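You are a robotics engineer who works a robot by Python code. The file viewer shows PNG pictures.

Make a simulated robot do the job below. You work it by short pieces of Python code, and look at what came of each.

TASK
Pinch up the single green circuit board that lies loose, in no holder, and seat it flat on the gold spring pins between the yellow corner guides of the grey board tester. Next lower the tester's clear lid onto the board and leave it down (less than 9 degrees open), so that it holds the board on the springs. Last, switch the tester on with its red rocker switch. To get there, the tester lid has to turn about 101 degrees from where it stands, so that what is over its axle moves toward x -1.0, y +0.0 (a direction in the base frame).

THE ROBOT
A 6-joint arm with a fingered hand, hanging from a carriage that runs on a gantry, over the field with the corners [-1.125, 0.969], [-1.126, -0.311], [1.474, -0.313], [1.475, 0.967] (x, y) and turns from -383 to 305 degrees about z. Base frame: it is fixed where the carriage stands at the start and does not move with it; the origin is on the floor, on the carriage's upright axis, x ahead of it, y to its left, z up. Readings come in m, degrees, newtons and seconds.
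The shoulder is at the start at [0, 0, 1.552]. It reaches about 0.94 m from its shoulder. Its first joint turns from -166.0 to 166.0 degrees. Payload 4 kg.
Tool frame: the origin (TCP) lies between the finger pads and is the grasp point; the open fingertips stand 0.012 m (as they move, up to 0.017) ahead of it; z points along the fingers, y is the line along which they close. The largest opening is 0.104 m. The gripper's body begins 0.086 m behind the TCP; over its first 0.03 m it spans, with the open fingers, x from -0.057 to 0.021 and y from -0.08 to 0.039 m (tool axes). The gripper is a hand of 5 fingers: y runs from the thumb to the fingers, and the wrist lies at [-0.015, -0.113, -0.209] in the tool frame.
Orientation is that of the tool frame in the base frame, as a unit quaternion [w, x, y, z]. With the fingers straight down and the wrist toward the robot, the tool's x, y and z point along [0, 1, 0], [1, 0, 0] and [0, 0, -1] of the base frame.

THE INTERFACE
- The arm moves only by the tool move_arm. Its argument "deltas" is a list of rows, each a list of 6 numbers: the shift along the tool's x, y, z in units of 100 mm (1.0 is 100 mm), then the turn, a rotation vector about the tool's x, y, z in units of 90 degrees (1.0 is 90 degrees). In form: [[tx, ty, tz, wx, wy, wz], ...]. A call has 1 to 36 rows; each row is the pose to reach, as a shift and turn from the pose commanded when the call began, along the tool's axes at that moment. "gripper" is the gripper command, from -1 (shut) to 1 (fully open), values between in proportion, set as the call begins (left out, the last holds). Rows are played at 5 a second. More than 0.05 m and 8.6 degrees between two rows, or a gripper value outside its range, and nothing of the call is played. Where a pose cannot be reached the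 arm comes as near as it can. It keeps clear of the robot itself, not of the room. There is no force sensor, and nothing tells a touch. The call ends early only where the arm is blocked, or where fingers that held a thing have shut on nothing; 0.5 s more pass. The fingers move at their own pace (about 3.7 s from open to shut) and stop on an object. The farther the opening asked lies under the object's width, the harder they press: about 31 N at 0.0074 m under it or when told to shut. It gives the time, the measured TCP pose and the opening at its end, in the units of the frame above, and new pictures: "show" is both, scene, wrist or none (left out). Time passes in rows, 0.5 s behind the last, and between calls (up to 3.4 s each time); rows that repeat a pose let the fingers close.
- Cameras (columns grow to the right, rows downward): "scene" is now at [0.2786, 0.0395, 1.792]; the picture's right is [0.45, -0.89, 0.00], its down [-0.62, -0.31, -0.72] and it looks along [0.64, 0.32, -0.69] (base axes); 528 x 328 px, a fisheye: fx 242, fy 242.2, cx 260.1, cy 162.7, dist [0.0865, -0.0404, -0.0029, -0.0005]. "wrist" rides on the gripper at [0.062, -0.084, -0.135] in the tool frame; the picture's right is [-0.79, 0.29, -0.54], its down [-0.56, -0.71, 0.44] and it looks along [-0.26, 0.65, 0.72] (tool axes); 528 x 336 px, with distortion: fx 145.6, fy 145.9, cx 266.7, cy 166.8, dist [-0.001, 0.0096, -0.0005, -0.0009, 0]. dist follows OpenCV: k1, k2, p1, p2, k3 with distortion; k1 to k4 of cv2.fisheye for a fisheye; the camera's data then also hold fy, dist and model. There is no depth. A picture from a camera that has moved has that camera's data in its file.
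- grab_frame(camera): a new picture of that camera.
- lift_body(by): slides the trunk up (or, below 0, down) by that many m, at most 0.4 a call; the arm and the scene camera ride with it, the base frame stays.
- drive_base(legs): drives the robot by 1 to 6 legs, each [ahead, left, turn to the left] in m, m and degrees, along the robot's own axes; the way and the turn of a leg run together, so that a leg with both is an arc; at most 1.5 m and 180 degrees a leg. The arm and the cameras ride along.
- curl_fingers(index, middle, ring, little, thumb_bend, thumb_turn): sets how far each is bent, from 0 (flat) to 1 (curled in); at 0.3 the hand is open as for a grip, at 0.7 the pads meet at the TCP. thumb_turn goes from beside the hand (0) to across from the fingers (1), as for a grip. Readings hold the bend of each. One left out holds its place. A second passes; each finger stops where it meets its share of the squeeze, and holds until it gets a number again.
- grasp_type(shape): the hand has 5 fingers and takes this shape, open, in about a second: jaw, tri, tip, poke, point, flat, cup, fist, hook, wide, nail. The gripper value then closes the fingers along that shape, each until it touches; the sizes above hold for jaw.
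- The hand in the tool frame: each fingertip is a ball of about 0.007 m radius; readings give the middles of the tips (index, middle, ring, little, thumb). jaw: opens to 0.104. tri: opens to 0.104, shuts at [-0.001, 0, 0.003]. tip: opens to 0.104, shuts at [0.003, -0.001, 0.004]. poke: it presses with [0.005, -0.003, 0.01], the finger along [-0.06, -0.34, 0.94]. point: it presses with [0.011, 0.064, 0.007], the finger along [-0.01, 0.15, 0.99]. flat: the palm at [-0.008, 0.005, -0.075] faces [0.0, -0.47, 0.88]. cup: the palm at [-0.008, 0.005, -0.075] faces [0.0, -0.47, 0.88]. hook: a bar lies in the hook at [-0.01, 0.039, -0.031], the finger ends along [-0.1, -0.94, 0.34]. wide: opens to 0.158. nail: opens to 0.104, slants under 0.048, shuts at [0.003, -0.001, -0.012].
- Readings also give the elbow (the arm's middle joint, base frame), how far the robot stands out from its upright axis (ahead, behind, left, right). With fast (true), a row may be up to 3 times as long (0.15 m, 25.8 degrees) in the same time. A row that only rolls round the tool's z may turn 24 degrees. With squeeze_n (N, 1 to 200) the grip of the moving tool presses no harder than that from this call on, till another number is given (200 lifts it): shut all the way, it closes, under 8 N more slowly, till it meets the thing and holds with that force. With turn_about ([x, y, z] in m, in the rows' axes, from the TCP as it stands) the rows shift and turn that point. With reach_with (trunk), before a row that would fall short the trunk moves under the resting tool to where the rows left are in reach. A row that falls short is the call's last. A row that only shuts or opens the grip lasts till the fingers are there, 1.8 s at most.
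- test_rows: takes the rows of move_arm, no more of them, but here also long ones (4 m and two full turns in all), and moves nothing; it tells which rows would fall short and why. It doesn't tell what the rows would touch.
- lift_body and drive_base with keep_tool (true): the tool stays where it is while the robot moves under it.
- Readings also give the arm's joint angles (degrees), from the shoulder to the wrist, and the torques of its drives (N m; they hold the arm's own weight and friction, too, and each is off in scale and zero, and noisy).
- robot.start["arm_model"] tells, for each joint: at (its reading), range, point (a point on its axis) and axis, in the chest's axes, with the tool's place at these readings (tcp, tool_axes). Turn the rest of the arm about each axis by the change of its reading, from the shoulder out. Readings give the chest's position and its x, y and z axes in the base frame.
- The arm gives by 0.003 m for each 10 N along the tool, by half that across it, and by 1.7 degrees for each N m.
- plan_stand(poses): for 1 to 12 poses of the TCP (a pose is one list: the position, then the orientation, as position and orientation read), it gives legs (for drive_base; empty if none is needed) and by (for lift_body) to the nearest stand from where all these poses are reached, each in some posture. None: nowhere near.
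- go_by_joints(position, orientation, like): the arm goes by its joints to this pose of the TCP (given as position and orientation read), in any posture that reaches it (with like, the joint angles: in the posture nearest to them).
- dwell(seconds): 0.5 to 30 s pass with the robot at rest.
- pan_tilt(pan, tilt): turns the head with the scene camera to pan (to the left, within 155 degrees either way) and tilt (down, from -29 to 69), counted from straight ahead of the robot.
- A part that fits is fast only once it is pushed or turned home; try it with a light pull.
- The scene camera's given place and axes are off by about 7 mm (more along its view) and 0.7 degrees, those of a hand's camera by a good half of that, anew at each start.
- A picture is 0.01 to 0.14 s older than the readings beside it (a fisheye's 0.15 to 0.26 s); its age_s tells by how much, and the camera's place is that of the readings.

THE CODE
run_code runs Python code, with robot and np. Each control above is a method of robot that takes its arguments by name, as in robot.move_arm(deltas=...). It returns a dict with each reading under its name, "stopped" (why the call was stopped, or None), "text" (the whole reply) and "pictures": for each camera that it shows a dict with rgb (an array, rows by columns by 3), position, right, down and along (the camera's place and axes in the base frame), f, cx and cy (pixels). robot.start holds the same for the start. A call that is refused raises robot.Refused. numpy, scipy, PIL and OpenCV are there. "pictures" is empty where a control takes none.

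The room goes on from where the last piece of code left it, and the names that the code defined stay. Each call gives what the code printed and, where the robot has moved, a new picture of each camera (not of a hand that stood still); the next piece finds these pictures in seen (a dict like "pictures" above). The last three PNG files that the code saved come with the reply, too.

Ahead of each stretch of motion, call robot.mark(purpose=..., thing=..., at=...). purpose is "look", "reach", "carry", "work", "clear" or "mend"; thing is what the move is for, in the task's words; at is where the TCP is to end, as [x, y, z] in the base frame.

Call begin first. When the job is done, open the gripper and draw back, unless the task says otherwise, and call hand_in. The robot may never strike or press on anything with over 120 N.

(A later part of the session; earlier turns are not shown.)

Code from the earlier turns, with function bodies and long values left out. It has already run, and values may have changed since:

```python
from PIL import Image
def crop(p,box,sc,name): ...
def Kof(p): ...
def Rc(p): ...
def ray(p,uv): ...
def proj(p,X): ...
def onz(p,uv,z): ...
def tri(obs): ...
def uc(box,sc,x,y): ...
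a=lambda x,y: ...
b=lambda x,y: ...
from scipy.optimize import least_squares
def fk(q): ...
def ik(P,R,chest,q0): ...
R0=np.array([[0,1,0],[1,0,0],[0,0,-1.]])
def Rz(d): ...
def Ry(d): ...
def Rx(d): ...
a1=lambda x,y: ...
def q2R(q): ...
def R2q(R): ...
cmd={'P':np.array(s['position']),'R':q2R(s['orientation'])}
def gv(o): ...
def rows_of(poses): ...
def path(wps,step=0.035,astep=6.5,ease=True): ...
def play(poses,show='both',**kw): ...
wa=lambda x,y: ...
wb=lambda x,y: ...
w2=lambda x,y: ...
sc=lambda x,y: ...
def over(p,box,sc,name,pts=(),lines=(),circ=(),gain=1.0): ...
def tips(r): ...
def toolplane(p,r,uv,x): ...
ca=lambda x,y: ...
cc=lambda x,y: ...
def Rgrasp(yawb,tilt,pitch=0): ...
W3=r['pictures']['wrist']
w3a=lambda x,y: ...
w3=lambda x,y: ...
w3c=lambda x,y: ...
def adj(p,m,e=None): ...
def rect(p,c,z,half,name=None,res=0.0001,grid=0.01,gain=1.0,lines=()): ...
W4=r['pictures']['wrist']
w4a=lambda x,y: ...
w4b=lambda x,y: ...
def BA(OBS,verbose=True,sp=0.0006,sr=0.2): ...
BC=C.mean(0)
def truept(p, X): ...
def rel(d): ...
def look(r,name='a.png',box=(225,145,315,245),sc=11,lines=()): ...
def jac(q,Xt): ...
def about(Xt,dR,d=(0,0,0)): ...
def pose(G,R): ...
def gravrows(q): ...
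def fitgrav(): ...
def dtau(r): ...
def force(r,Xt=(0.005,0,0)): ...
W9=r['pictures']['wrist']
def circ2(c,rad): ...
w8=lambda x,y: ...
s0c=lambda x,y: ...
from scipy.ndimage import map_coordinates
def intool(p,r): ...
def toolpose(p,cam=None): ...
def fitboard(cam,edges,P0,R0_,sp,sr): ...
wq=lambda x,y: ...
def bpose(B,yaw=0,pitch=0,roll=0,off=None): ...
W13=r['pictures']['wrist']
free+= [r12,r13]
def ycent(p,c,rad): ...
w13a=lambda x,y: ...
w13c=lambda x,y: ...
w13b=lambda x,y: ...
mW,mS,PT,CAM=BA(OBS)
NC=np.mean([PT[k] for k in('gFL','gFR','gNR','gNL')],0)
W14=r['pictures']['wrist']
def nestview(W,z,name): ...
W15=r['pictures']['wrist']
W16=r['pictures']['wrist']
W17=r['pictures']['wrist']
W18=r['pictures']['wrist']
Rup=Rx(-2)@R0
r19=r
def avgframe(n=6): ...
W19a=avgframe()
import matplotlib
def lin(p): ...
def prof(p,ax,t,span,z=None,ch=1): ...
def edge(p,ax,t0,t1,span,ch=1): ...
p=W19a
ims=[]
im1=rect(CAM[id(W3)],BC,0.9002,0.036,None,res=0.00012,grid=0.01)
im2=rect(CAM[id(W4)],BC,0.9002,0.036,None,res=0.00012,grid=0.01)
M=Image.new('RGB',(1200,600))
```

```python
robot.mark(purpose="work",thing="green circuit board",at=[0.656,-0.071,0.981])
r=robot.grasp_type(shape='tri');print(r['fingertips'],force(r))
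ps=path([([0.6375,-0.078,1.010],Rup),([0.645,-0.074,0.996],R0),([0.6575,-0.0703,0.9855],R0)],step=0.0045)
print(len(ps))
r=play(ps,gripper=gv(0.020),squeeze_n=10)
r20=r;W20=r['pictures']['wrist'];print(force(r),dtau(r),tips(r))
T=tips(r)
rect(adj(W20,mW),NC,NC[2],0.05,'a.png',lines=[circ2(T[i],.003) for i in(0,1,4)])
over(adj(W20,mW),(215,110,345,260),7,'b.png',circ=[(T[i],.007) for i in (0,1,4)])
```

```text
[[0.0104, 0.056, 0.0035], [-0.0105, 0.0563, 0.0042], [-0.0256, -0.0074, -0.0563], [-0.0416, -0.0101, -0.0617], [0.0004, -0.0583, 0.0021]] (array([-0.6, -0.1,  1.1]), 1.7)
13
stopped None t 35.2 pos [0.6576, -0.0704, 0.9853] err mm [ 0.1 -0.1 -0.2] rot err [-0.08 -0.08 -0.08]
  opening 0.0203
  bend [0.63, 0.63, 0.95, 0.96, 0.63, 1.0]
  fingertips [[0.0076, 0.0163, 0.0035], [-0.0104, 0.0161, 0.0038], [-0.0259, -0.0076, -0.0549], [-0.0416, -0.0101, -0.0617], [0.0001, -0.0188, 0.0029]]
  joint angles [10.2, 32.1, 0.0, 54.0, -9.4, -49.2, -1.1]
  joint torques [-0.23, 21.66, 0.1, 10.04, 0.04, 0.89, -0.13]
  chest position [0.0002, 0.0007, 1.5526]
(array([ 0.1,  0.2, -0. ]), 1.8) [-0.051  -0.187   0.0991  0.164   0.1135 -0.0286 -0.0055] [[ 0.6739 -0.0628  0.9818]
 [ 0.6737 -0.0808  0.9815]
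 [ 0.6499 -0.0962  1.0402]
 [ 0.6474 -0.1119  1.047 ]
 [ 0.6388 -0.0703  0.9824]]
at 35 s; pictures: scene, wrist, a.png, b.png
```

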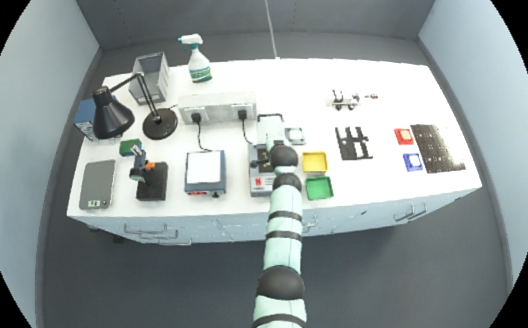

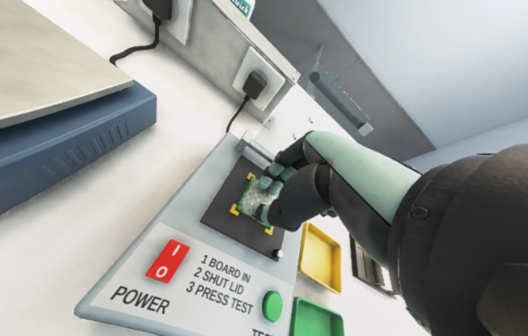

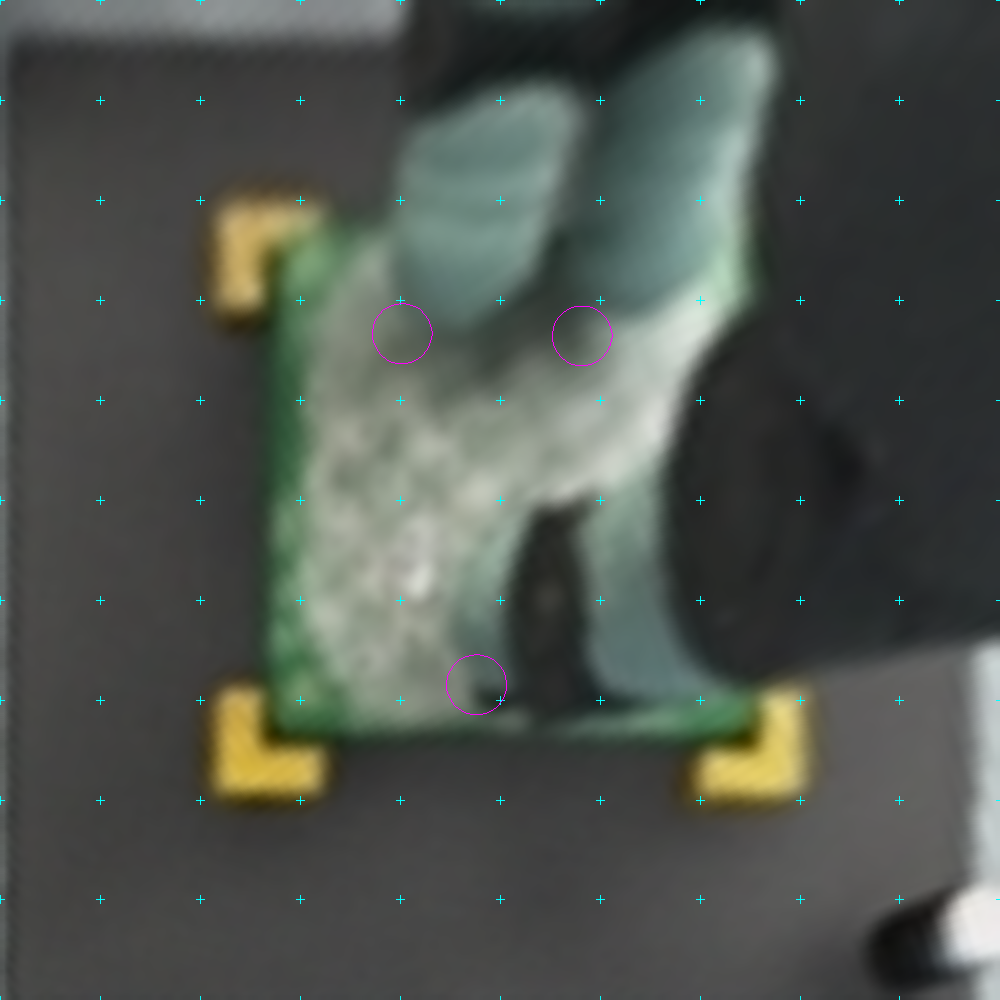

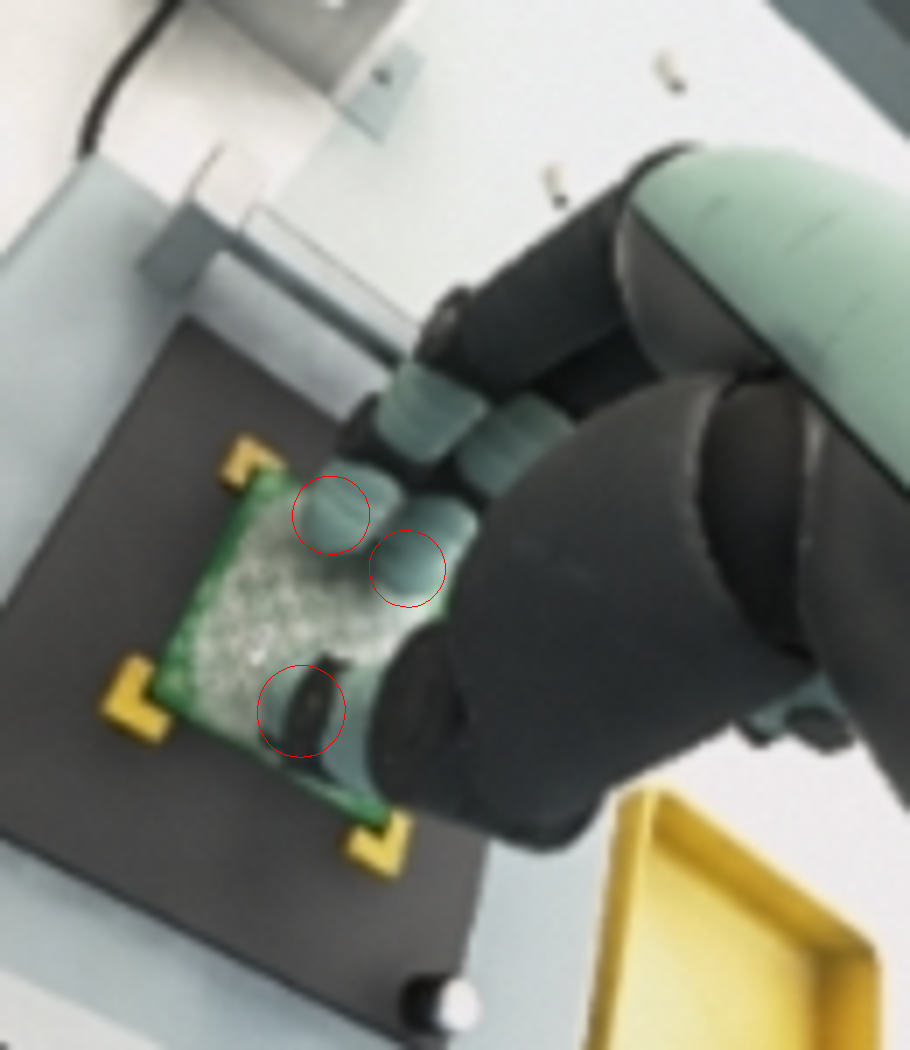

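```python
free.append(r20);gp=fitgrav()
r=play([rel([0,0,-0.003]),rel([-0.0008,0,-0.0048]),rel([-0.0019,0,-0.0052]),rel([-0.003,0,-0.0056])])
r21=r;W21=r['pictures']['wrist'];print(force(r),dtau(r),tips(r)[[0,1,4]])
T=tips(r)
rect(adj(W21,mW),NC,NC[2],0.05,'a.png',lines=[circ2(T[i],.003) for i in(0,1,4)])
def hole(p,c,rad=2.0):
    q=adj(p,mW);t=np.linspace(-rad,rad,41);X,Y=np.meshgrid(c[0]+t,c[1]+t)
    uv=proj(q,np.c_[X.ravel()/1000+NC[0],Y.ravel()/1000+NC[1],np.full(X.size,NC[2])]);v=map_coordinates(lin(p)[...,0]+lin(p)[...,1]-lin(p)[...,2],[uv[:,1],uv[:,0]],order=3);i=v.argmax();return np.array([X.ravel()[i],Y.ravel()[i]])
def nlrel(p):
    ox,oy=edge(p,0,-33,-26.5,(20,26),0),edge(p,1,32,26,(-27,-21),0);h=hole(p,(ox+9.3,oy-8.7));return np.round(h-[ox+28.65,oy-28.65],2)
for nm,p in (('15',W15),('16',W16),('17',W17),('18',W18),('19',W19a),('20',W20),('21',W21)): print(nm,nlrel(p))
```

```text
stopped None t 36.2 pos [0.6588, -0.0709, 0.9856] err mm [ 4.3 -0.6  5.7] rot err [ 0.   -0.49  0.16]
  opening 0.0197
  bend [0.63, 0.63, 0.95, 0.96, 0.62, 1.0]
  fingertips [[0.0076, 0.0163, 0.0035], [-0.0104, 0.0161, 0.0038], [-0.0259, -0.0076, -0.0549], [-0.0416, -0.0101, -0.0617], [0.0001, -0.0188, 0.0029]]
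  joint angles [10.4, 31.7, 0.0, 54.4, -9.7, -48.7, -1.0]
  joint torques [0.89, 16.19, 0.03, 6.62, 0.2, -0.22, -0.23]
  chest position [0.0005, 0.0008, 1.5527]
(array([1.8, 1.3, 6.9]), 1.5) [ 1.0736 -5.4932  0.0291 -3.2756  0.2618 -1.1424 -0.1046] [[ 0.6751 -0.0633  0.9822]
 [ 0.675  -0.0813  0.9819]
 [ 0.64   -0.0709  0.9825]]
15 [-18.55  19.75]
16 [-18.75  20.45]
17 [-17.35  17.95]
18 [-17.35  17.95]
19 [-19.65  20.05]
20 [-18.95  20.45]
21 [-19.55  20.25]
at 36 s; pictures: scene, wrist, a.png
```

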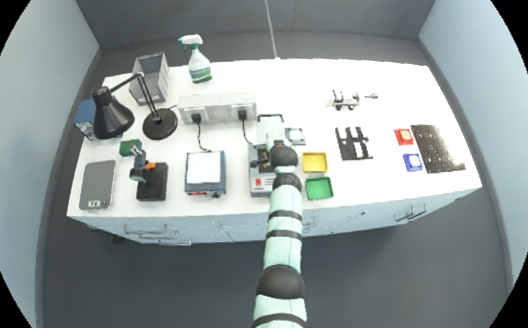

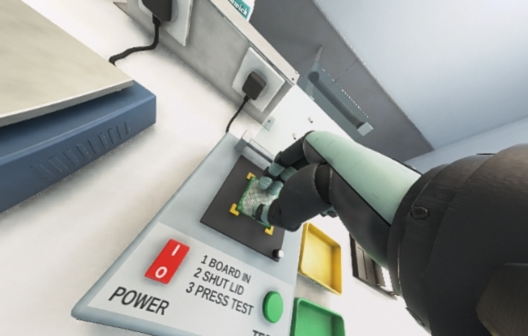

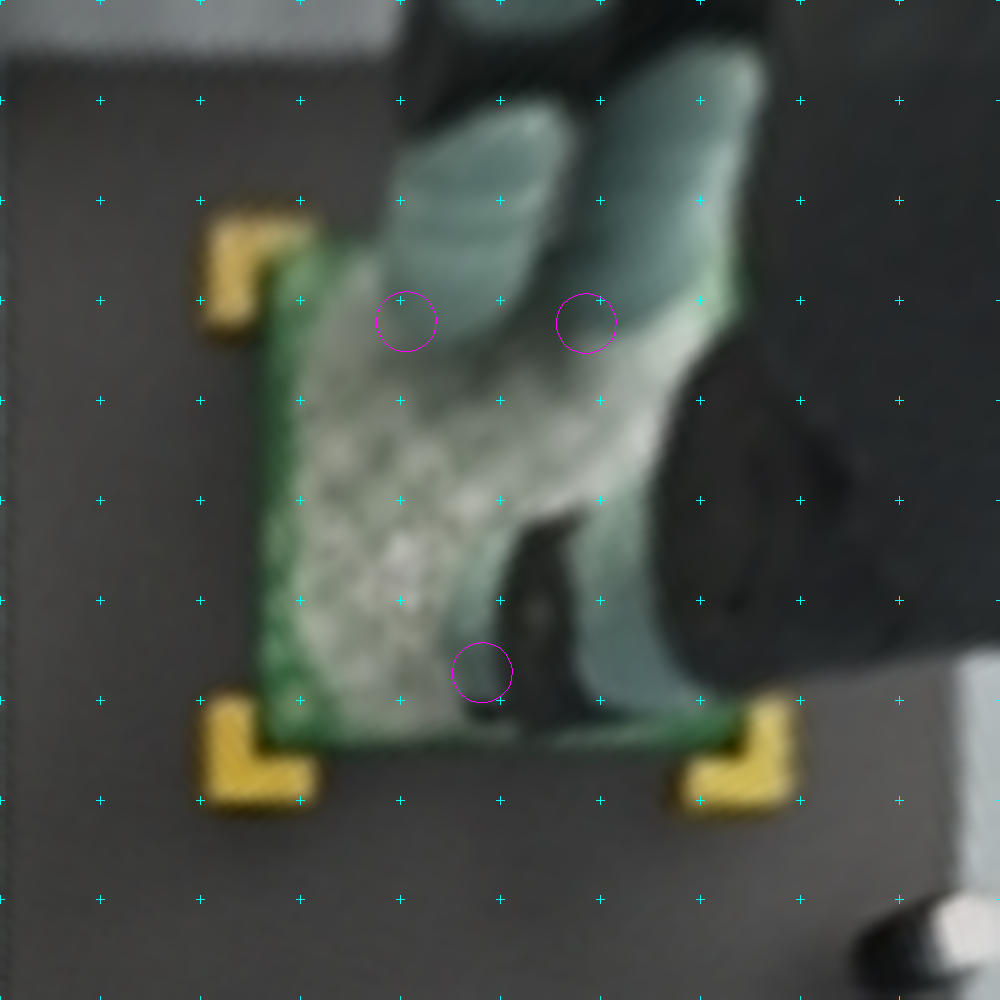

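```python
def side(Ws,box,sc,name,gain=1.25):
    M=Image.new('RGB',(int((box[2]-box[0])*sc)*len(Ws),int((box[3]-box[1])*sc)))
    for i,W in enumerate(Ws):
        im=Image.fromarray(np.clip(W['rgb']*gain,0,255).astype(np.uint8)).crop(box);im=im.resize((int(im.width*sc),int(im.height*sc)),Image.BICUBIC);M.paste(im,(i*im.width,0))
    M.save(name)
W21a=avgframe()
side([W20,W21a],(225,165,280,240),12,'a.png')
def shift(A,B,box):
    a_=A['rgb'].astype(float).mean(2);b_=B['rgb'].astype(float).mean(2);yy,xx=np.mgrid[box[1]:box[3],box[0]:box[2]]
    so=least_squares(lambda x:(map_coordinates(b_,[yy+x[1],xx+x[0]],order=3)*x[2]+x[3]-a_[yy,xx]).ravel(),[0.01,0.01,1,0]);return np.round(so.x[:2],2)
for nm,bx in dict(NL=(227,203,235,216),NR=(266,229,276,238),FL=(243,169,251,179),platecorner=(195,215,208,228),rocker=(145,238,192,285),boardNL=(237,203,245,212),boardleft=(238,186,248,203),boardFL=(249,178,256,187),idx=(256,172,268,190)).items(): print(nm,shift(W20,W21a,bx))
for nm,p in (('W20',W20),('W21',W21a)):
    print(nm,'NL outer y',edge(p,1,32,26,(-27,-21),0),'NL outer x',edge(p,0,-33,-27,(20,26),0),'FL outer y',edge(p,1,32,26,(21,26),0),'FL outer x',edge(p,0,33,25,(24,27),0),'NR outer x',edge(p,0,-33,-27,(-28,-22),0),'NR outer y',edge(p,1,-33,-27,(-28,-23),0))
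    print('   far',[edge(p,0,30,22,sp) for sp in((13,15),)],'near',[edge(p,0,-27,-21,sp) for sp in((8,14),(4,8),(-14,-8))])
```

```text
NL [-0.12 -0.24]
NR [ 0.1  -0.07]
FL [-0.18 -0.09]
platecorner [-0.17 -0.05]
rocker [-0.57  0.3 ]
boardNL [-0.01 -0.  ]
boardleft [-0.1 -0.1]
boardFL [-0.15 -0.16]
idx [-0.15  0.31]
W20 NL outer y 27.88 NL outer x -28.88 FL outer y 27.65 FL outer x 29.0 NR outer x -29.18 NR outer y -29.93
   far [26.2] near [-22.57, -22.43, -23.4]
W21 NL outer y 28.85 NL outer x -29.77 FL outer y 28.55 FL outer x 27.7 NR outer x -30.07 NR outer y -28.5
   far [24.6] near [-23.62, -23.48, -24.45]
at 36 s; pictures: a.png
```

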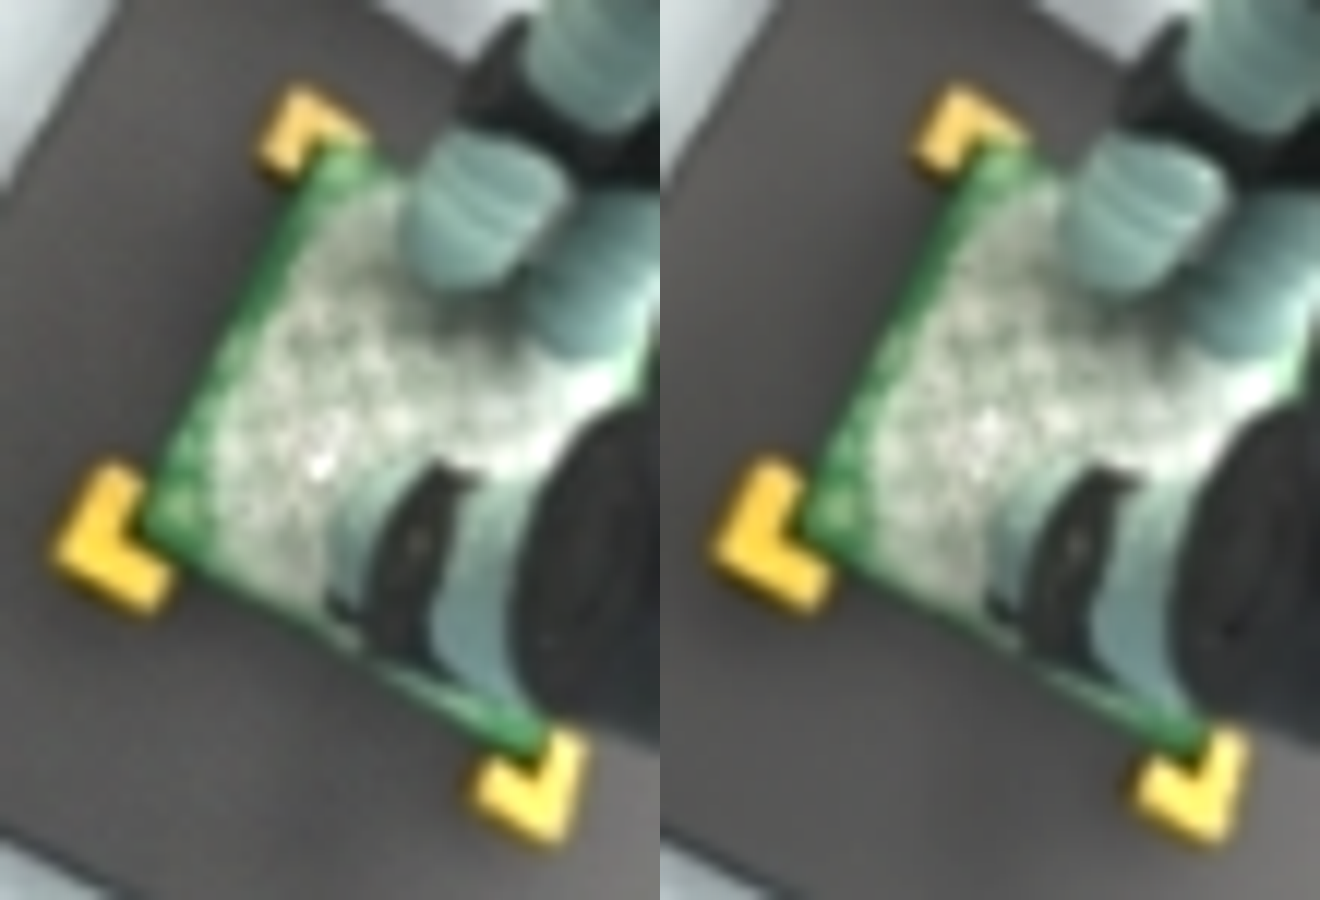

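```python
r=play([rel([-0.0012,0.0004,0.0002]),rel([-0.0024,0.0008,0.0004])])
r22=r;print(force(r),dtau(r),tips(r)[[0,1,4]])
W22a=avgframe()
side([W21a,W22a],(225,165,280,240),12,'a.png')
BX=dict(NL=(227,203,235,216),NR=(266,229,276,238),FL=(243,169,251,179),platecorner=(195,215,208,228),boardNL=(237,203,245,212),boardleft=(238,186,248,203),boardFL=(249,178,256,187),idx=(256,172,268,190))
for nm,bx in BX.items(): print(nm,shift(W20,W22a,bx))
def report(p):
    ox=edge(p,0,-33,-26,(20,26),0);fx=edge(p,0,33,25,(24,27),0);c=(ox+fx)/2
    print('guide len',fx-ox,'far',edge(p,0,30,21,(13,15))-c,'near',[round(edge(p,0,-28,-21,sp)-c,2) for sp in((8,14),(4,8),(-14,-8))])
for p in (W20,W21a,W22a): report(p)
rect(adj(W22a,mW),NC,NC[2],0.05,'b.png')
```

```text
stopped None t 36.9 pos [0.6559, -0.0706, 0.9836] err mm [ 3.8 -1.1  3.3] rot err [ 0.   -0.65  0.  ]
  opening 0.0211
  bend [0.61, 0.63, 0.95, 0.96, 0.62, 1.0]
  fingertips [[0.0067, 0.0178, 0.0039], [-0.0104, 0.0161, 0.0038], [-0.0259, -0.0076, -0.0549], [-0.0416, -0.0101, -0.0617], [0.0001, -0.0188, 0.0029]]
  joint angles [10.4, 31.2, 0.0, 55.2, -9.7, -48.9, -1.0]
  joint torques [-0.09, 15.74, -0.01, 6.7, 0.04, -0.34, -0.19]
  chest position [0.0005, 0.0007, 1.5526]
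(array([2.4, 0.1, 6.5]), 2.5) [ 0.0936 -5.8122 -0.0109 -3.2101  0.0993 -1.2635 -0.0648] [[ 0.6737 -0.0639  0.9799]
 [ 0.672  -0.081   0.98  ]
 [ 0.6371 -0.0705  0.9805]]
NL [ 0.69 -1.79]
NR [ 0.71 -1.68]
FL [ 0.3  -1.33]
platecorner [ 0.93 -1.89]
boardNL [ 0.62 -1.52]
boardleft [ 0.51 -1.38]
boardFL [ 0.24 -1.34]
idx [ 0.4  -0.93]
guide len 57.89 far 26.235 near [-22.62, -22.45, -23.41]
guide len 57.46 far 25.630000000000003 near [-22.59, -22.42, -23.38]
guide len 57.85 far 25.895 near [-22.88, -22.18, -22.18]
at 37 s; pictures: scene, wrist, a.png, b.png
```

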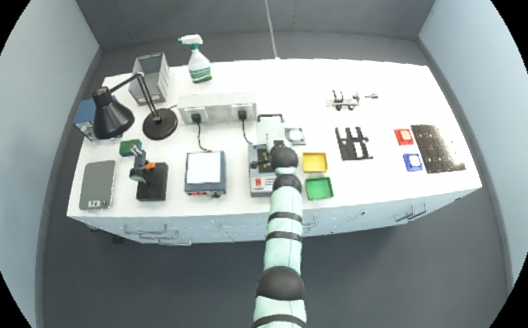

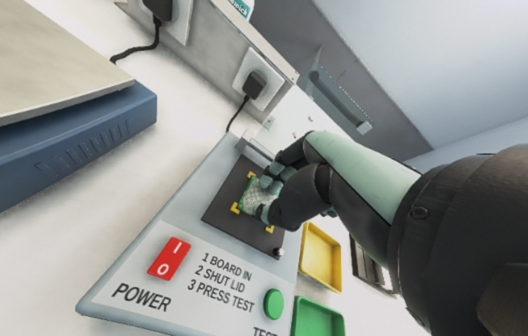

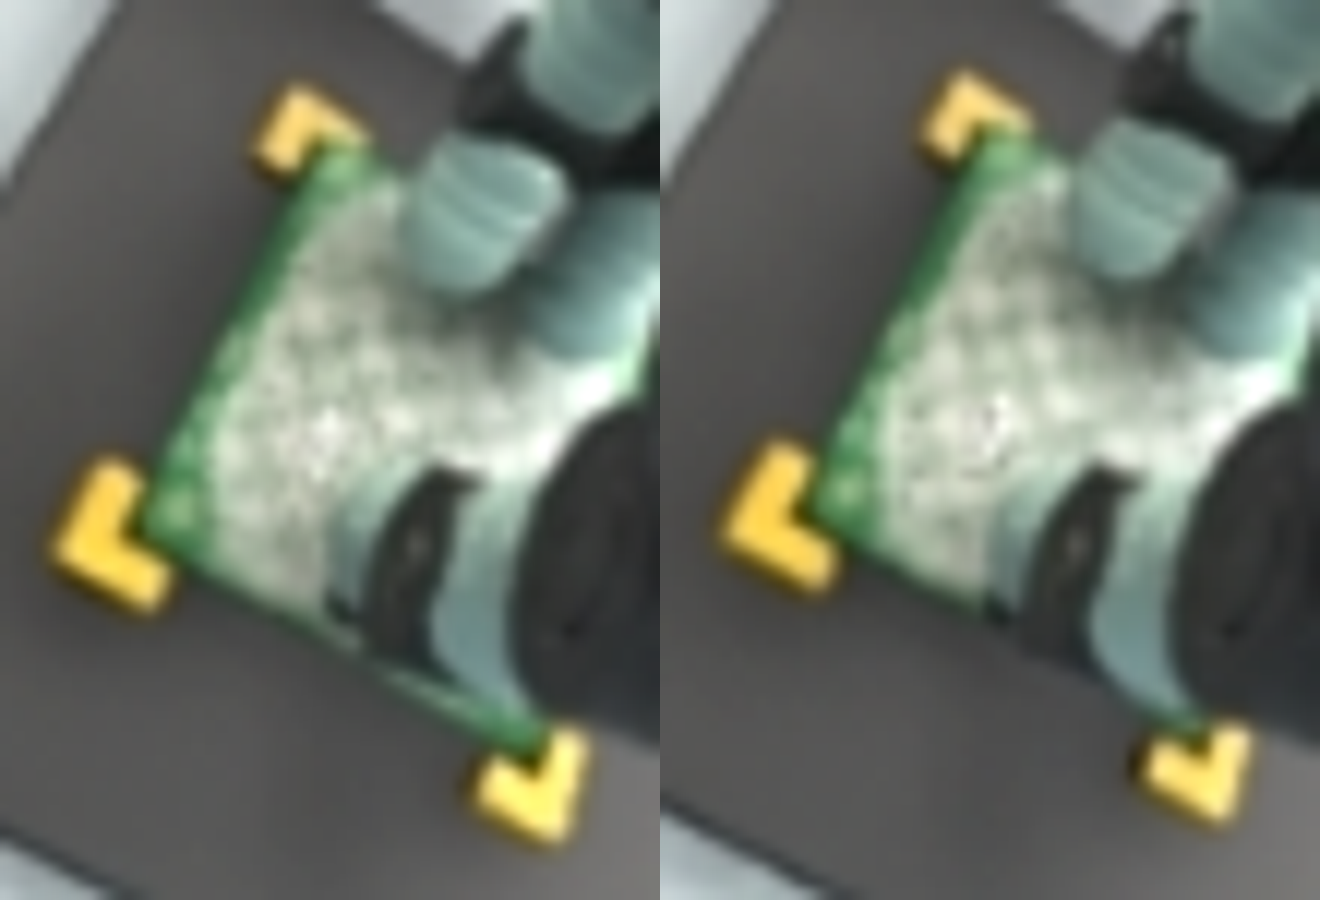

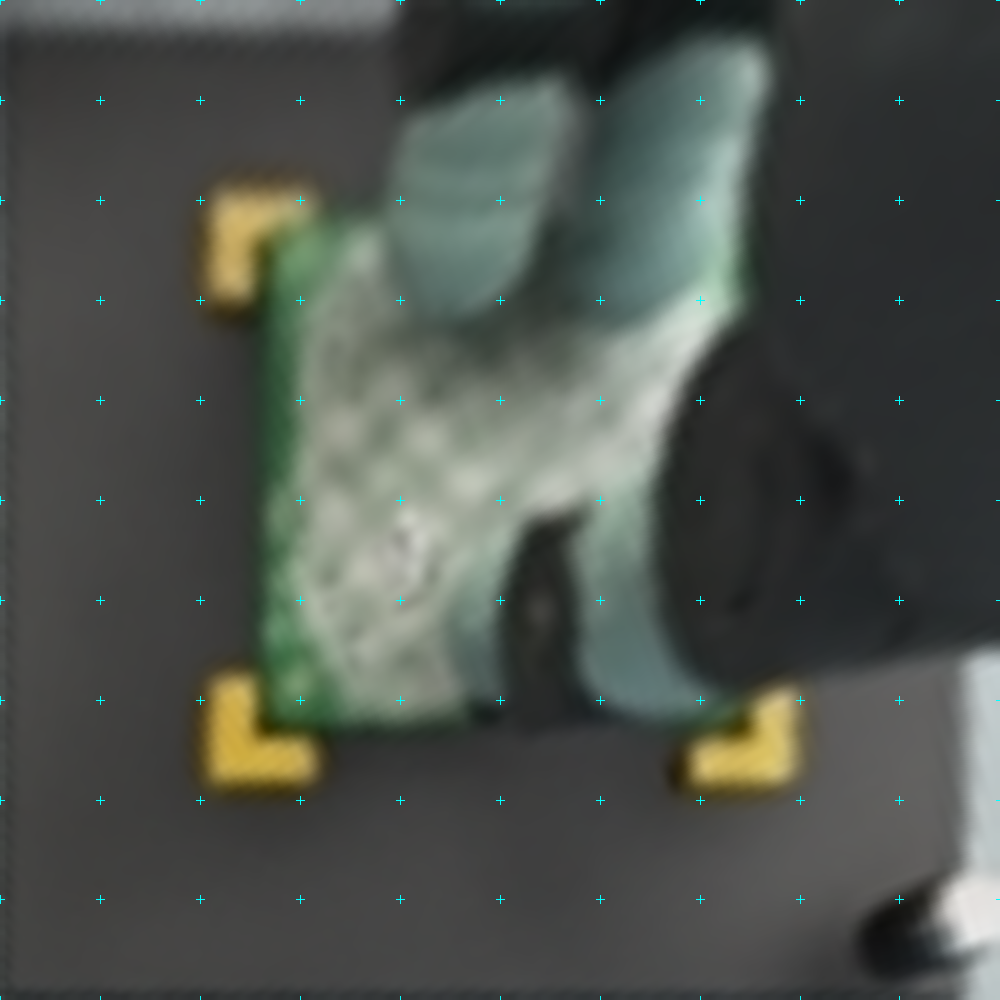

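```python
ft=np.array([-0.0015,0.0165,0.0037])
def fpose(X,pitch): R=Ry(pitch)@R0;return (np.array(X)-R@ft,R)
ps=[fpose([0.672,-0.0722,0.982],0.5),fpose([0.677,-0.0724,0.985],4),fpose([0.6825,-0.0725,0.984],8),fpose([0.683,-0.0725,0.9795],8),fpose([0.6805,-0.0725,0.9792],8),fpose([0.6785,-0.0725,0.9792],8)]
r=play(ps)
r23=r;print(force(r),dtau(r),tips(r)[[0,1,4]])
W23a=avgframe();report(W23a)
rect(adj(W23a,mW),NC,NC[2],0.05,'b.png')
crop(W23a,(225,160,290,245),12,'a.png')
```

```text
stopped None t 38.5 pos [0.663, -0.0723, 0.9873] err mm [ 0.3 -1.3  2.1] rot err [-0.08 -0.94  0.09]
  opening 0.0193
  bend [0.64, 0.63, 0.95, 0.96, 0.63, 1.0]
  fingertips [[0.0068, 0.0148, 0.0028], [-0.01, 0.0158, 0.0041], [-0.0259, -0.0076, -0.0549], [-0.0416, -0.0101, -0.0617], [0.0001, -0.0188, 0.0029]]
  joint angles [9.5, 39.3, 0.0, 43.6, -7.7, -53.0, -2.4]
  joint torques [0.94, 23.01, 0.04, 7.97, 0.66, 1.36, -0.12]
  chest position [-0.0003, 0.0009, 1.5526]
(array([-5.1,  2.6,  6.6]), 5.6) [ 1.1236 -0.5203  0.0391 -1.6875  0.7371  0.5263  0.0081] [[ 0.6773 -0.0655  0.9827]
 [ 0.6782 -0.0823  0.9813]
 [ 0.644  -0.0722  0.9867]]
guide len 57.64 far 24.88 near [-22.51, -22.42, -22.16]
at 39 s; pictures: scene, wrist, b.png, a.png
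```

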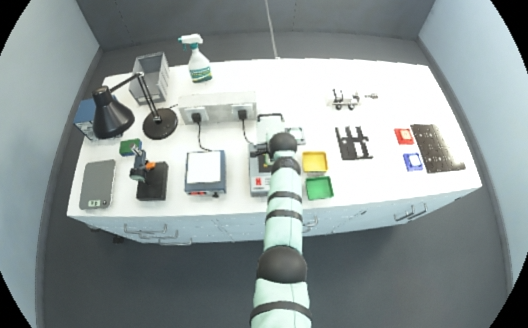

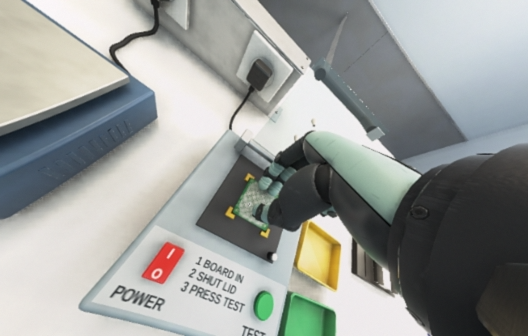

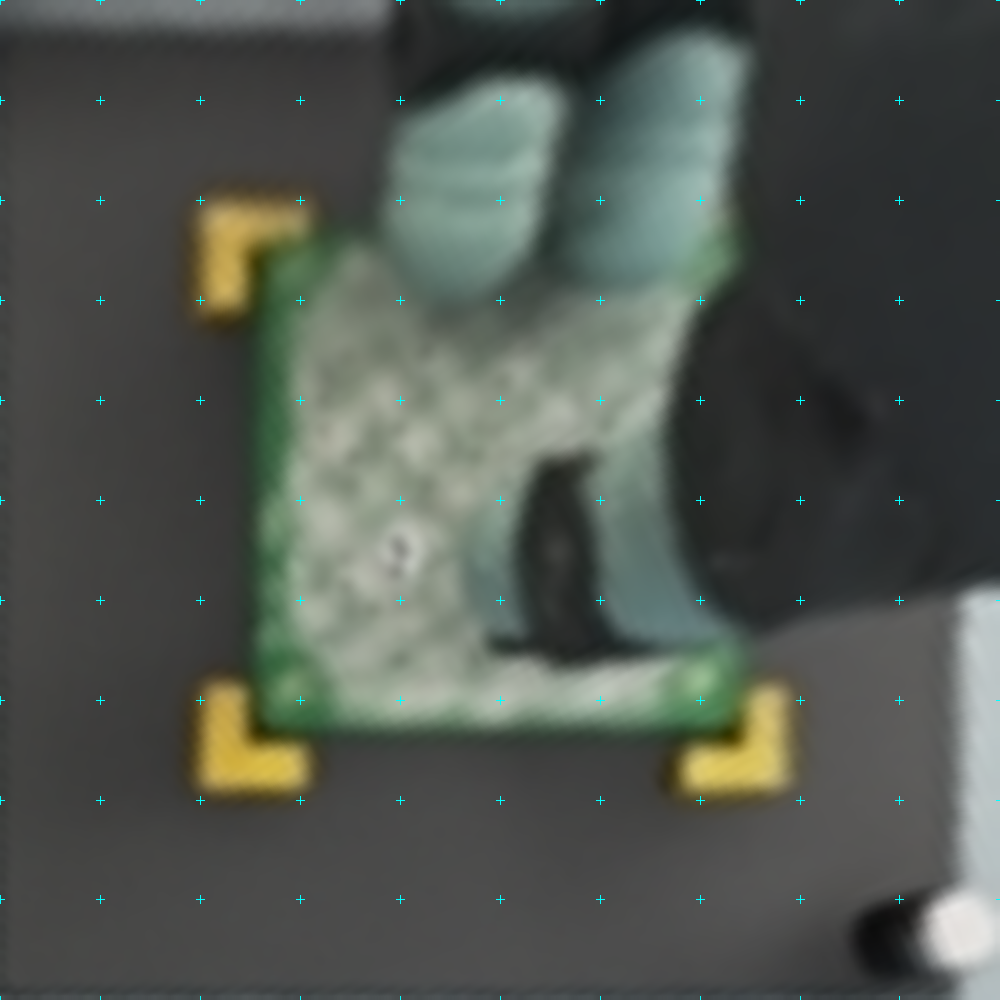

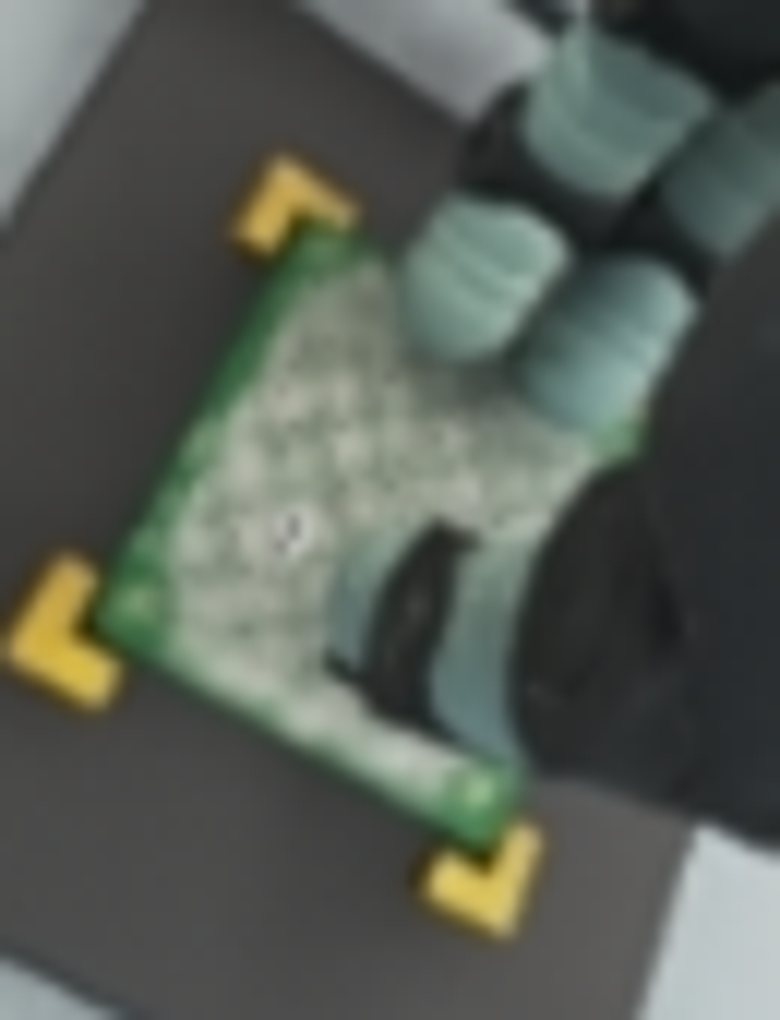

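```python
robot.mark(purpose="clear",thing="green circuit board",at=[0.636,-0.080,1.022])
ps=[fpose([0.677,-0.0725,0.9835],7),fpose([0.672,-0.0725,0.989],5)]
sv=dict(cmd);cmd['P'],cmd['R']=ps[-1]
ps+=path([([0.645,-0.074,1.003],Ry(2)@R0),([0.636,-0.080,1.022],Rup)],step=0.012,ease=False)
cmd.update(sv)
r=play(ps)
r24=r;print(force(r),dtau(r))
W24a=avgframe()
def report2(p):
    ox=edge(p,0,-33,-26,(20,26),0);fx=edge(p,0,33,25,(23,26),0);ox2=edge(p,0,-33,-26,(-28,-22),0);fx2=edge(p,0,33,25,(-29,-25),0);c=(ox+fx+ox2+fx2)/4
    print('guide len',fx-ox,fx2-ox2,'far',[round(edge(p,0,31,21,sp)-c,2) for sp in((6,12),(-4,4),(-14,-6))],'near',[round(edge(p,0,-28,-21,sp)-c,2) for sp in((6,12),(-4,4),(-14,-6))])
report2(W19a);report2(W24a)
M=Image.new('RGB',(1334,667))
for i,W in enumerate((W19a,W24a)): M.paste(rect(adj(W,mW),NC,NC[2],0.04,None,res=0.00012),(i*667,0))
M.save('a.png')
side([W19a,W24a],(215,160,275,225),11,'b.png',gain=1)
```

```text
stopped None t 40.3 pos [0.6369, -0.0813, 1.022] err mm [ 0.9 -1.3  0. ] rot err [ 0.22  0.15 -0.49]
  opening 0.02
  bend [0.62, 0.62, 0.95, 0.96, 0.62, 1.0]
  fingertips [[0.0068, 0.0167, 0.0037], [-0.0101, 0.0166, 0.0042], [-0.0259, -0.0076, -0.0549], [-0.0416, -0.0101, -0.0617], [0.0001, -0.0188, 0.0029]]
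  joint angles [11.1, 27.3, 0.0, 68.8, -9.8, -59.1, -1.2]
  joint torques [-0.54, 20.81, 0.24, 9.92, -0.07, 0.82, -0.04]
  chest position [0.0001, 0.0007, 1.5526]
(array([ 0.4, -0.6, -0.2]), 2.3) [-0.3564  0.1901  0.2391 -0.2241 -0.091  -0.0962  0.0809]
guide len 57.22 57.69 far [25.98, 26.35, 26.48] near [-22.46, -22.54, -22.28]
guide len 57.69 53.620000000000005 far [27.08, 27.33, 27.46] near [-21.3, -21.38, -21.21]
at 40 s; pictures: scene, wrist, a.png, b.png
```

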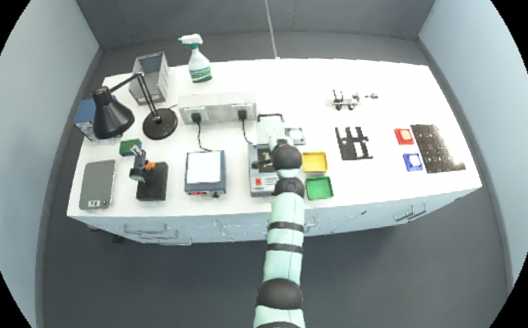

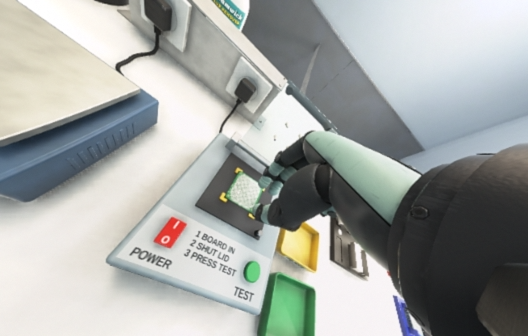

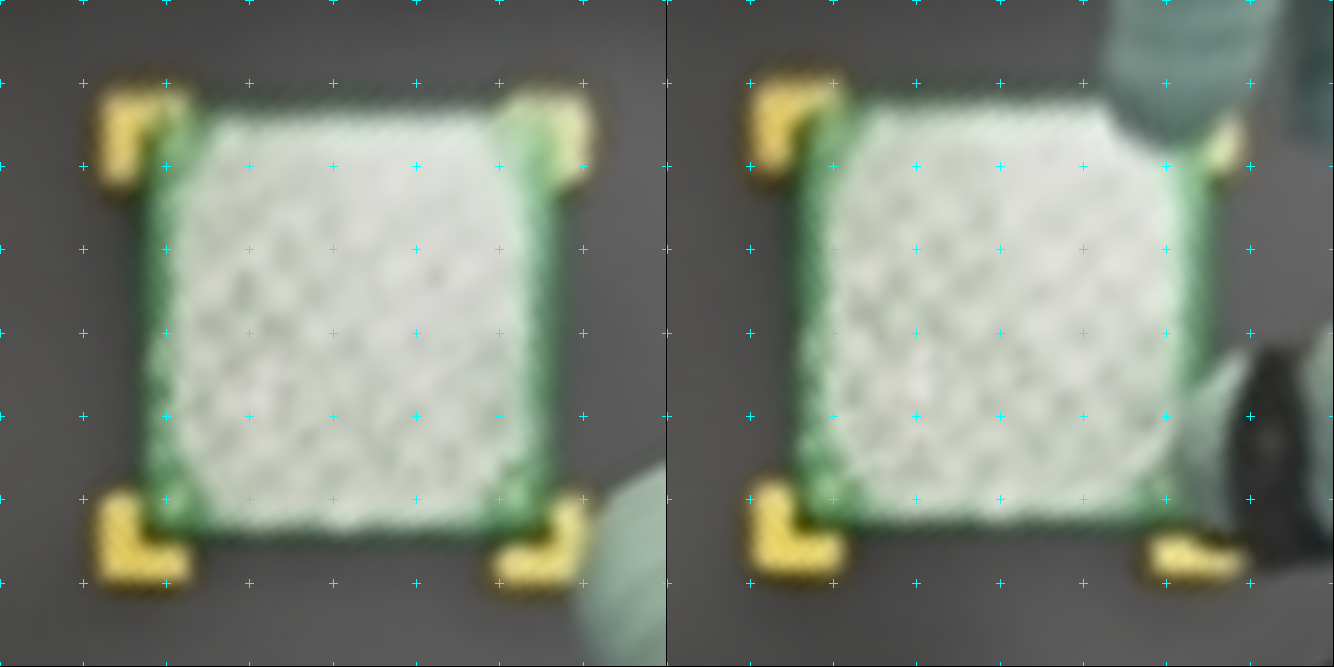

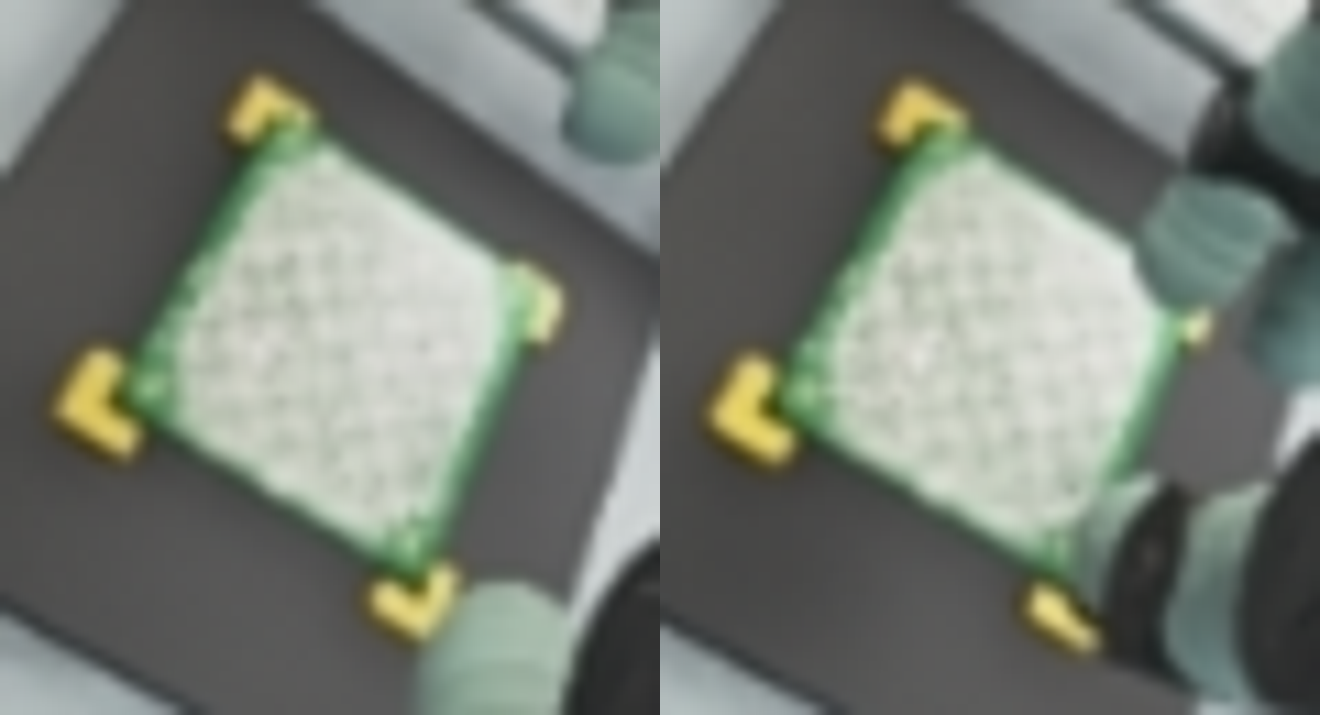

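```python
free.append(r24);gp=fitgrav()
print('lid shift',shift(W19a,W24a,(284,85,300,102)),'socket',shift(W19a,W24a,(230,70,275,115)))
H=np.array([0.7235,-0.0735,0.980])
bar=(PT['hdL']+PT['hdR'])/2;print(bar,bar-H)
bt=np.array([-0.0015,-0.001,0.0])
for ch in ([0,0,1.5526],[0.06,0,1.5526],[0.10,0,1.5526],[0.08,-0.07,1.5526]):
    print(ch);q=r['joint angles']
    for nm,X,pit in [('top',[0.70,-0.074,1.125],5),('above',bar+[0,0,0.045],10)]+[(a_,H+Ry(-a_)@(bar-H),10-a_*0.52) for a_ in (0,25,50,75,102)]+[('rock',[0.585,-0.019,0.98],-30)]:
        R=Ry(-pit)@R0 if False else Ry(pit)@R0
        q,e=ik(np.array(X)-R@bt,R,np.array(ch),q);print('  ',nm,np.round(q),round(e,4),np.round(fk(q)[2][3]+ch,2))
```

```text
lid shift [-1.41 -0.57] socket [-1.07  0.01]
[ 0.7756 -0.0744  1.0755] [ 0.0521 -0.0009  0.0955]
[0, 0, 1.5526]
   top [ 10.  45.   0.  58. -16. -70.   6.] 0.0 [ 0.29 -0.05  1.31]
   above [  8.  68.   0.  12.  -5. -50.  -3.] 0.0273 [ 0.36 -0.05  1.44]
   0 [  7.  64.   0.  12.  -4. -45.  -3.] 0.0395 [ 0.35 -0.05  1.42]
   25 [ 10.  44.   0.  49. -10. -53.   1.] 0.0 [ 0.28 -0.05  1.31]
   50 [ 12.  27.   0.  73. -14. -47.   3.] 0.0 [ 0.2  -0.04  1.23]
   75 [ 14.  14.   0.  80. -14. -28.   1.] 0.0 [ 0.13 -0.03  1.2 ]
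   102 [ 15.   9.   0.  70. -15.   1.  -3.] 0.0 [ 0.09 -0.03  1.19]
   rock [  6.   5.   0.  79.  -6. -16.  -1.] 0.0 [ 0.07 -0.01  1.18]
[0.06, 0, 1.5526]
   top [ 14.  35.   0.  75. -35. -77.  23.] 0.0 [ 0.3  -0.06  1.27]
   above [  9.  53.   0.  42. -11. -68.   2.] 0.0 [ 0.38 -0.05  1.36]
   0 [  9.  55.   0.  31.  -8. -58.  -1.] 0.0 [ 0.38 -0.05  1.37]
   25 [ 11.  32.   0.  71. -16. -63.   6.] 0.0 [ 0.29 -0.05  1.25]
   50 [ 14.  17.   0.  88. -18. -51.   6.] 0.0 [ 0.2  -0.03  1.2 ]
   75 [ 16.   5.   0.  92. -17. -31.   2.] 0.0 [ 0.13 -0.02  1.18]
   102 [ 19.  -0.   0.  81. -19.  -1.  -3.] 0.0 [ 0.09 -0.01  1.18]
   rock [  7.  -5.   0.  89.  -7. -17.  -1.] 0.0 [ 0.07 -0.    1.17]
[0.1, 0, 1.5526]
   top [ 17.  32.   0.  83. -58. -79.  43.] 0.0 [ 0.32 -0.07  1.26]
   above [ 11.  44.   0.  59. -21. -76.  11.] 0.0 [ 0.38 -0.05  1.31]
   0 [ 10.  43.   0.  54. -13. -69.   3.] 0.0 [ 0.38 -0.05  1.3 ]
   25 [ 13.  26.   0.  81. -22. -67.  10.] 0.0 [ 0.29 -0.04  1.23]
   50 [ 16.  11.   0.  96. -21. -54.   8.] 0.0 [ 0.21 -0.03  1.19]
   75 [ 19.  -1.   0.  99. -20. -32.   3.] 0.0 [ 0.13 -0.01  1.18]
   102 [ 22.  -6.   0.  87. -22.  -1.  -3.] 0.0 [0.1  0.   1.17]
   rock [  9. -11.   0.  95.  -9. -17.  -1.] 0.0 [0.07 0.01 1.18]
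[0.08, -0.07, 1.5526]
   top [  5.  30.   0.  85. -18. -82.  14.] 0.0 [ 0.3  -0.09  1.24]
   above [  2.  46.   0.  55.  -4. -74.   2.] 0.0 [ 0.38 -0.08  1.32]
   0 [  2.  46.   0.  48.  -2. -67.   0.] 0.0 [ 0.38 -0.08  1.32]
   25 [  3.  27.   0.  79.  -4. -66.   2.] 0.0 [ 0.29 -0.08  1.24]
   50 [  3.  12.   0.  94.  -4. -54.   2.] 0.0 [ 0.2  -0.08  1.19]
   75 [  4.   0.   0.  97.  -4. -32.   1.] 0.0 [ 0.12 -0.07  1.18]
   102 [ 4. -6.  0. 87. -4. -1. -1.] 0.0 [ 0.08 -0.07  1.17]
   rock [ -9.  -8.   0.  92.   9. -17.   1.] 0.0 [ 0.07 -0.07  1.18]
at 40 s; pictures: none, as the robot has not moved
```

```python
robot.mark(purpose="reach",thing="tester's clear lid",at=[0.777,-0.072,1.076])
r=play(path([([0.644,-0.077,1.075],R0),([0.664,-0.072,1.122],R0)],step=0.03),show='none')
rb=r
r=robot.drive_base(legs=[[0.08,0,0]]);print(r['text'])
b0=np.array(rb['robot x, y, heading']);b1=np.array(r['robot x, y, heading'])
dRz=Rz(b1[2]-b0[2]);cmd['P']=dRz@(cmd['P']-np.r_[b0[:2],0])+np.r_[b1[:2],0];cmd['R']=dRz@cmd['R'];print(cmd['P'])
r25=r;W25a=avgframe()
report2(W25a)
rect(adj(W25a,mW),NC,NC[2],0.05,'a.png')
crop(W25a,(100,130,360,336),4.5,'b.png')
```

```text
stopped None t 41.8 pos [0.6643, -0.0725, 1.123] err mm [ 0.3 -0.5  1. ] rot err [-0.41 -0.08 -0.16]
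  opening 0.02
  bend [0.62, 0.62, 0.95, 0.96, 0.62, 1.0]
  fingertips [[0.0068, 0.0167, 0.0037], [-0.0101, 0.0166, 0.0042], [-0.0259, -0.0076, -0.0549], [-0.0416, -0.0101, -0.0617], [0.0001, -0.0188, 0.0029]]
  joint angles [11.9, 34.4, 0.0, 74.7, -21.5, -71.3, 11.0]
  joint torques [0.16, 22.0, -0.08, 9.93, 0.08, 0.87, -0.09]
  chest position [-0.0, 0.0007, 1.5526]
t: 43.0
position: [0.7453, -0.0721, 1.1224]
orientation: [0.003, 0.708, 0.706, -0.002]
opening: 0.02
shape: tri
bend: [0.62, 0.62, 0.95, 0.96, 0.62, 1.0]
fingertips: [[0.0068, 0.0167, 0.0037], [-0.0101, 0.0166, 0.0042], [-0.0259, -0.0076, -0.0549], [-0.0416, -0.0101, -0.0617], [0.0001, -0.0188, 0.0029]]
joint angles: [11.9, 34.3, 0.0, 74.7, -21.6, -71.2, 11.0]
joint torques: [-0.48, 22.31, 0.03, 9.78, 0.32, 0.92, -0.15]
elbow: [0.3144, -0.0508, 1.2645]
trunk travel left (down, up): [-0.502, 0.096]
robot x, y, heading: [0.0857, 0.0021, 0.0]
stands out: [0.72, 0.094, 0.094, 0.147]
chest position: [0.081, -0.0002, 1.5521]
chest axes: [[1.0, 0.0, 0.0], [0.0, 1.0, 0.0], [0.0, 0.0, 1.0]]
head pan, tilt: [-4.1, 64.1]
[ 0.7509 -0.0679  1.122 ]
guide len 57.89 57.78 far [25.17, 25.17, 25.3] near [-23.08, -23.08, -23.08]
at 43 s; pictures: scene, wrist, a.png, b.png
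```

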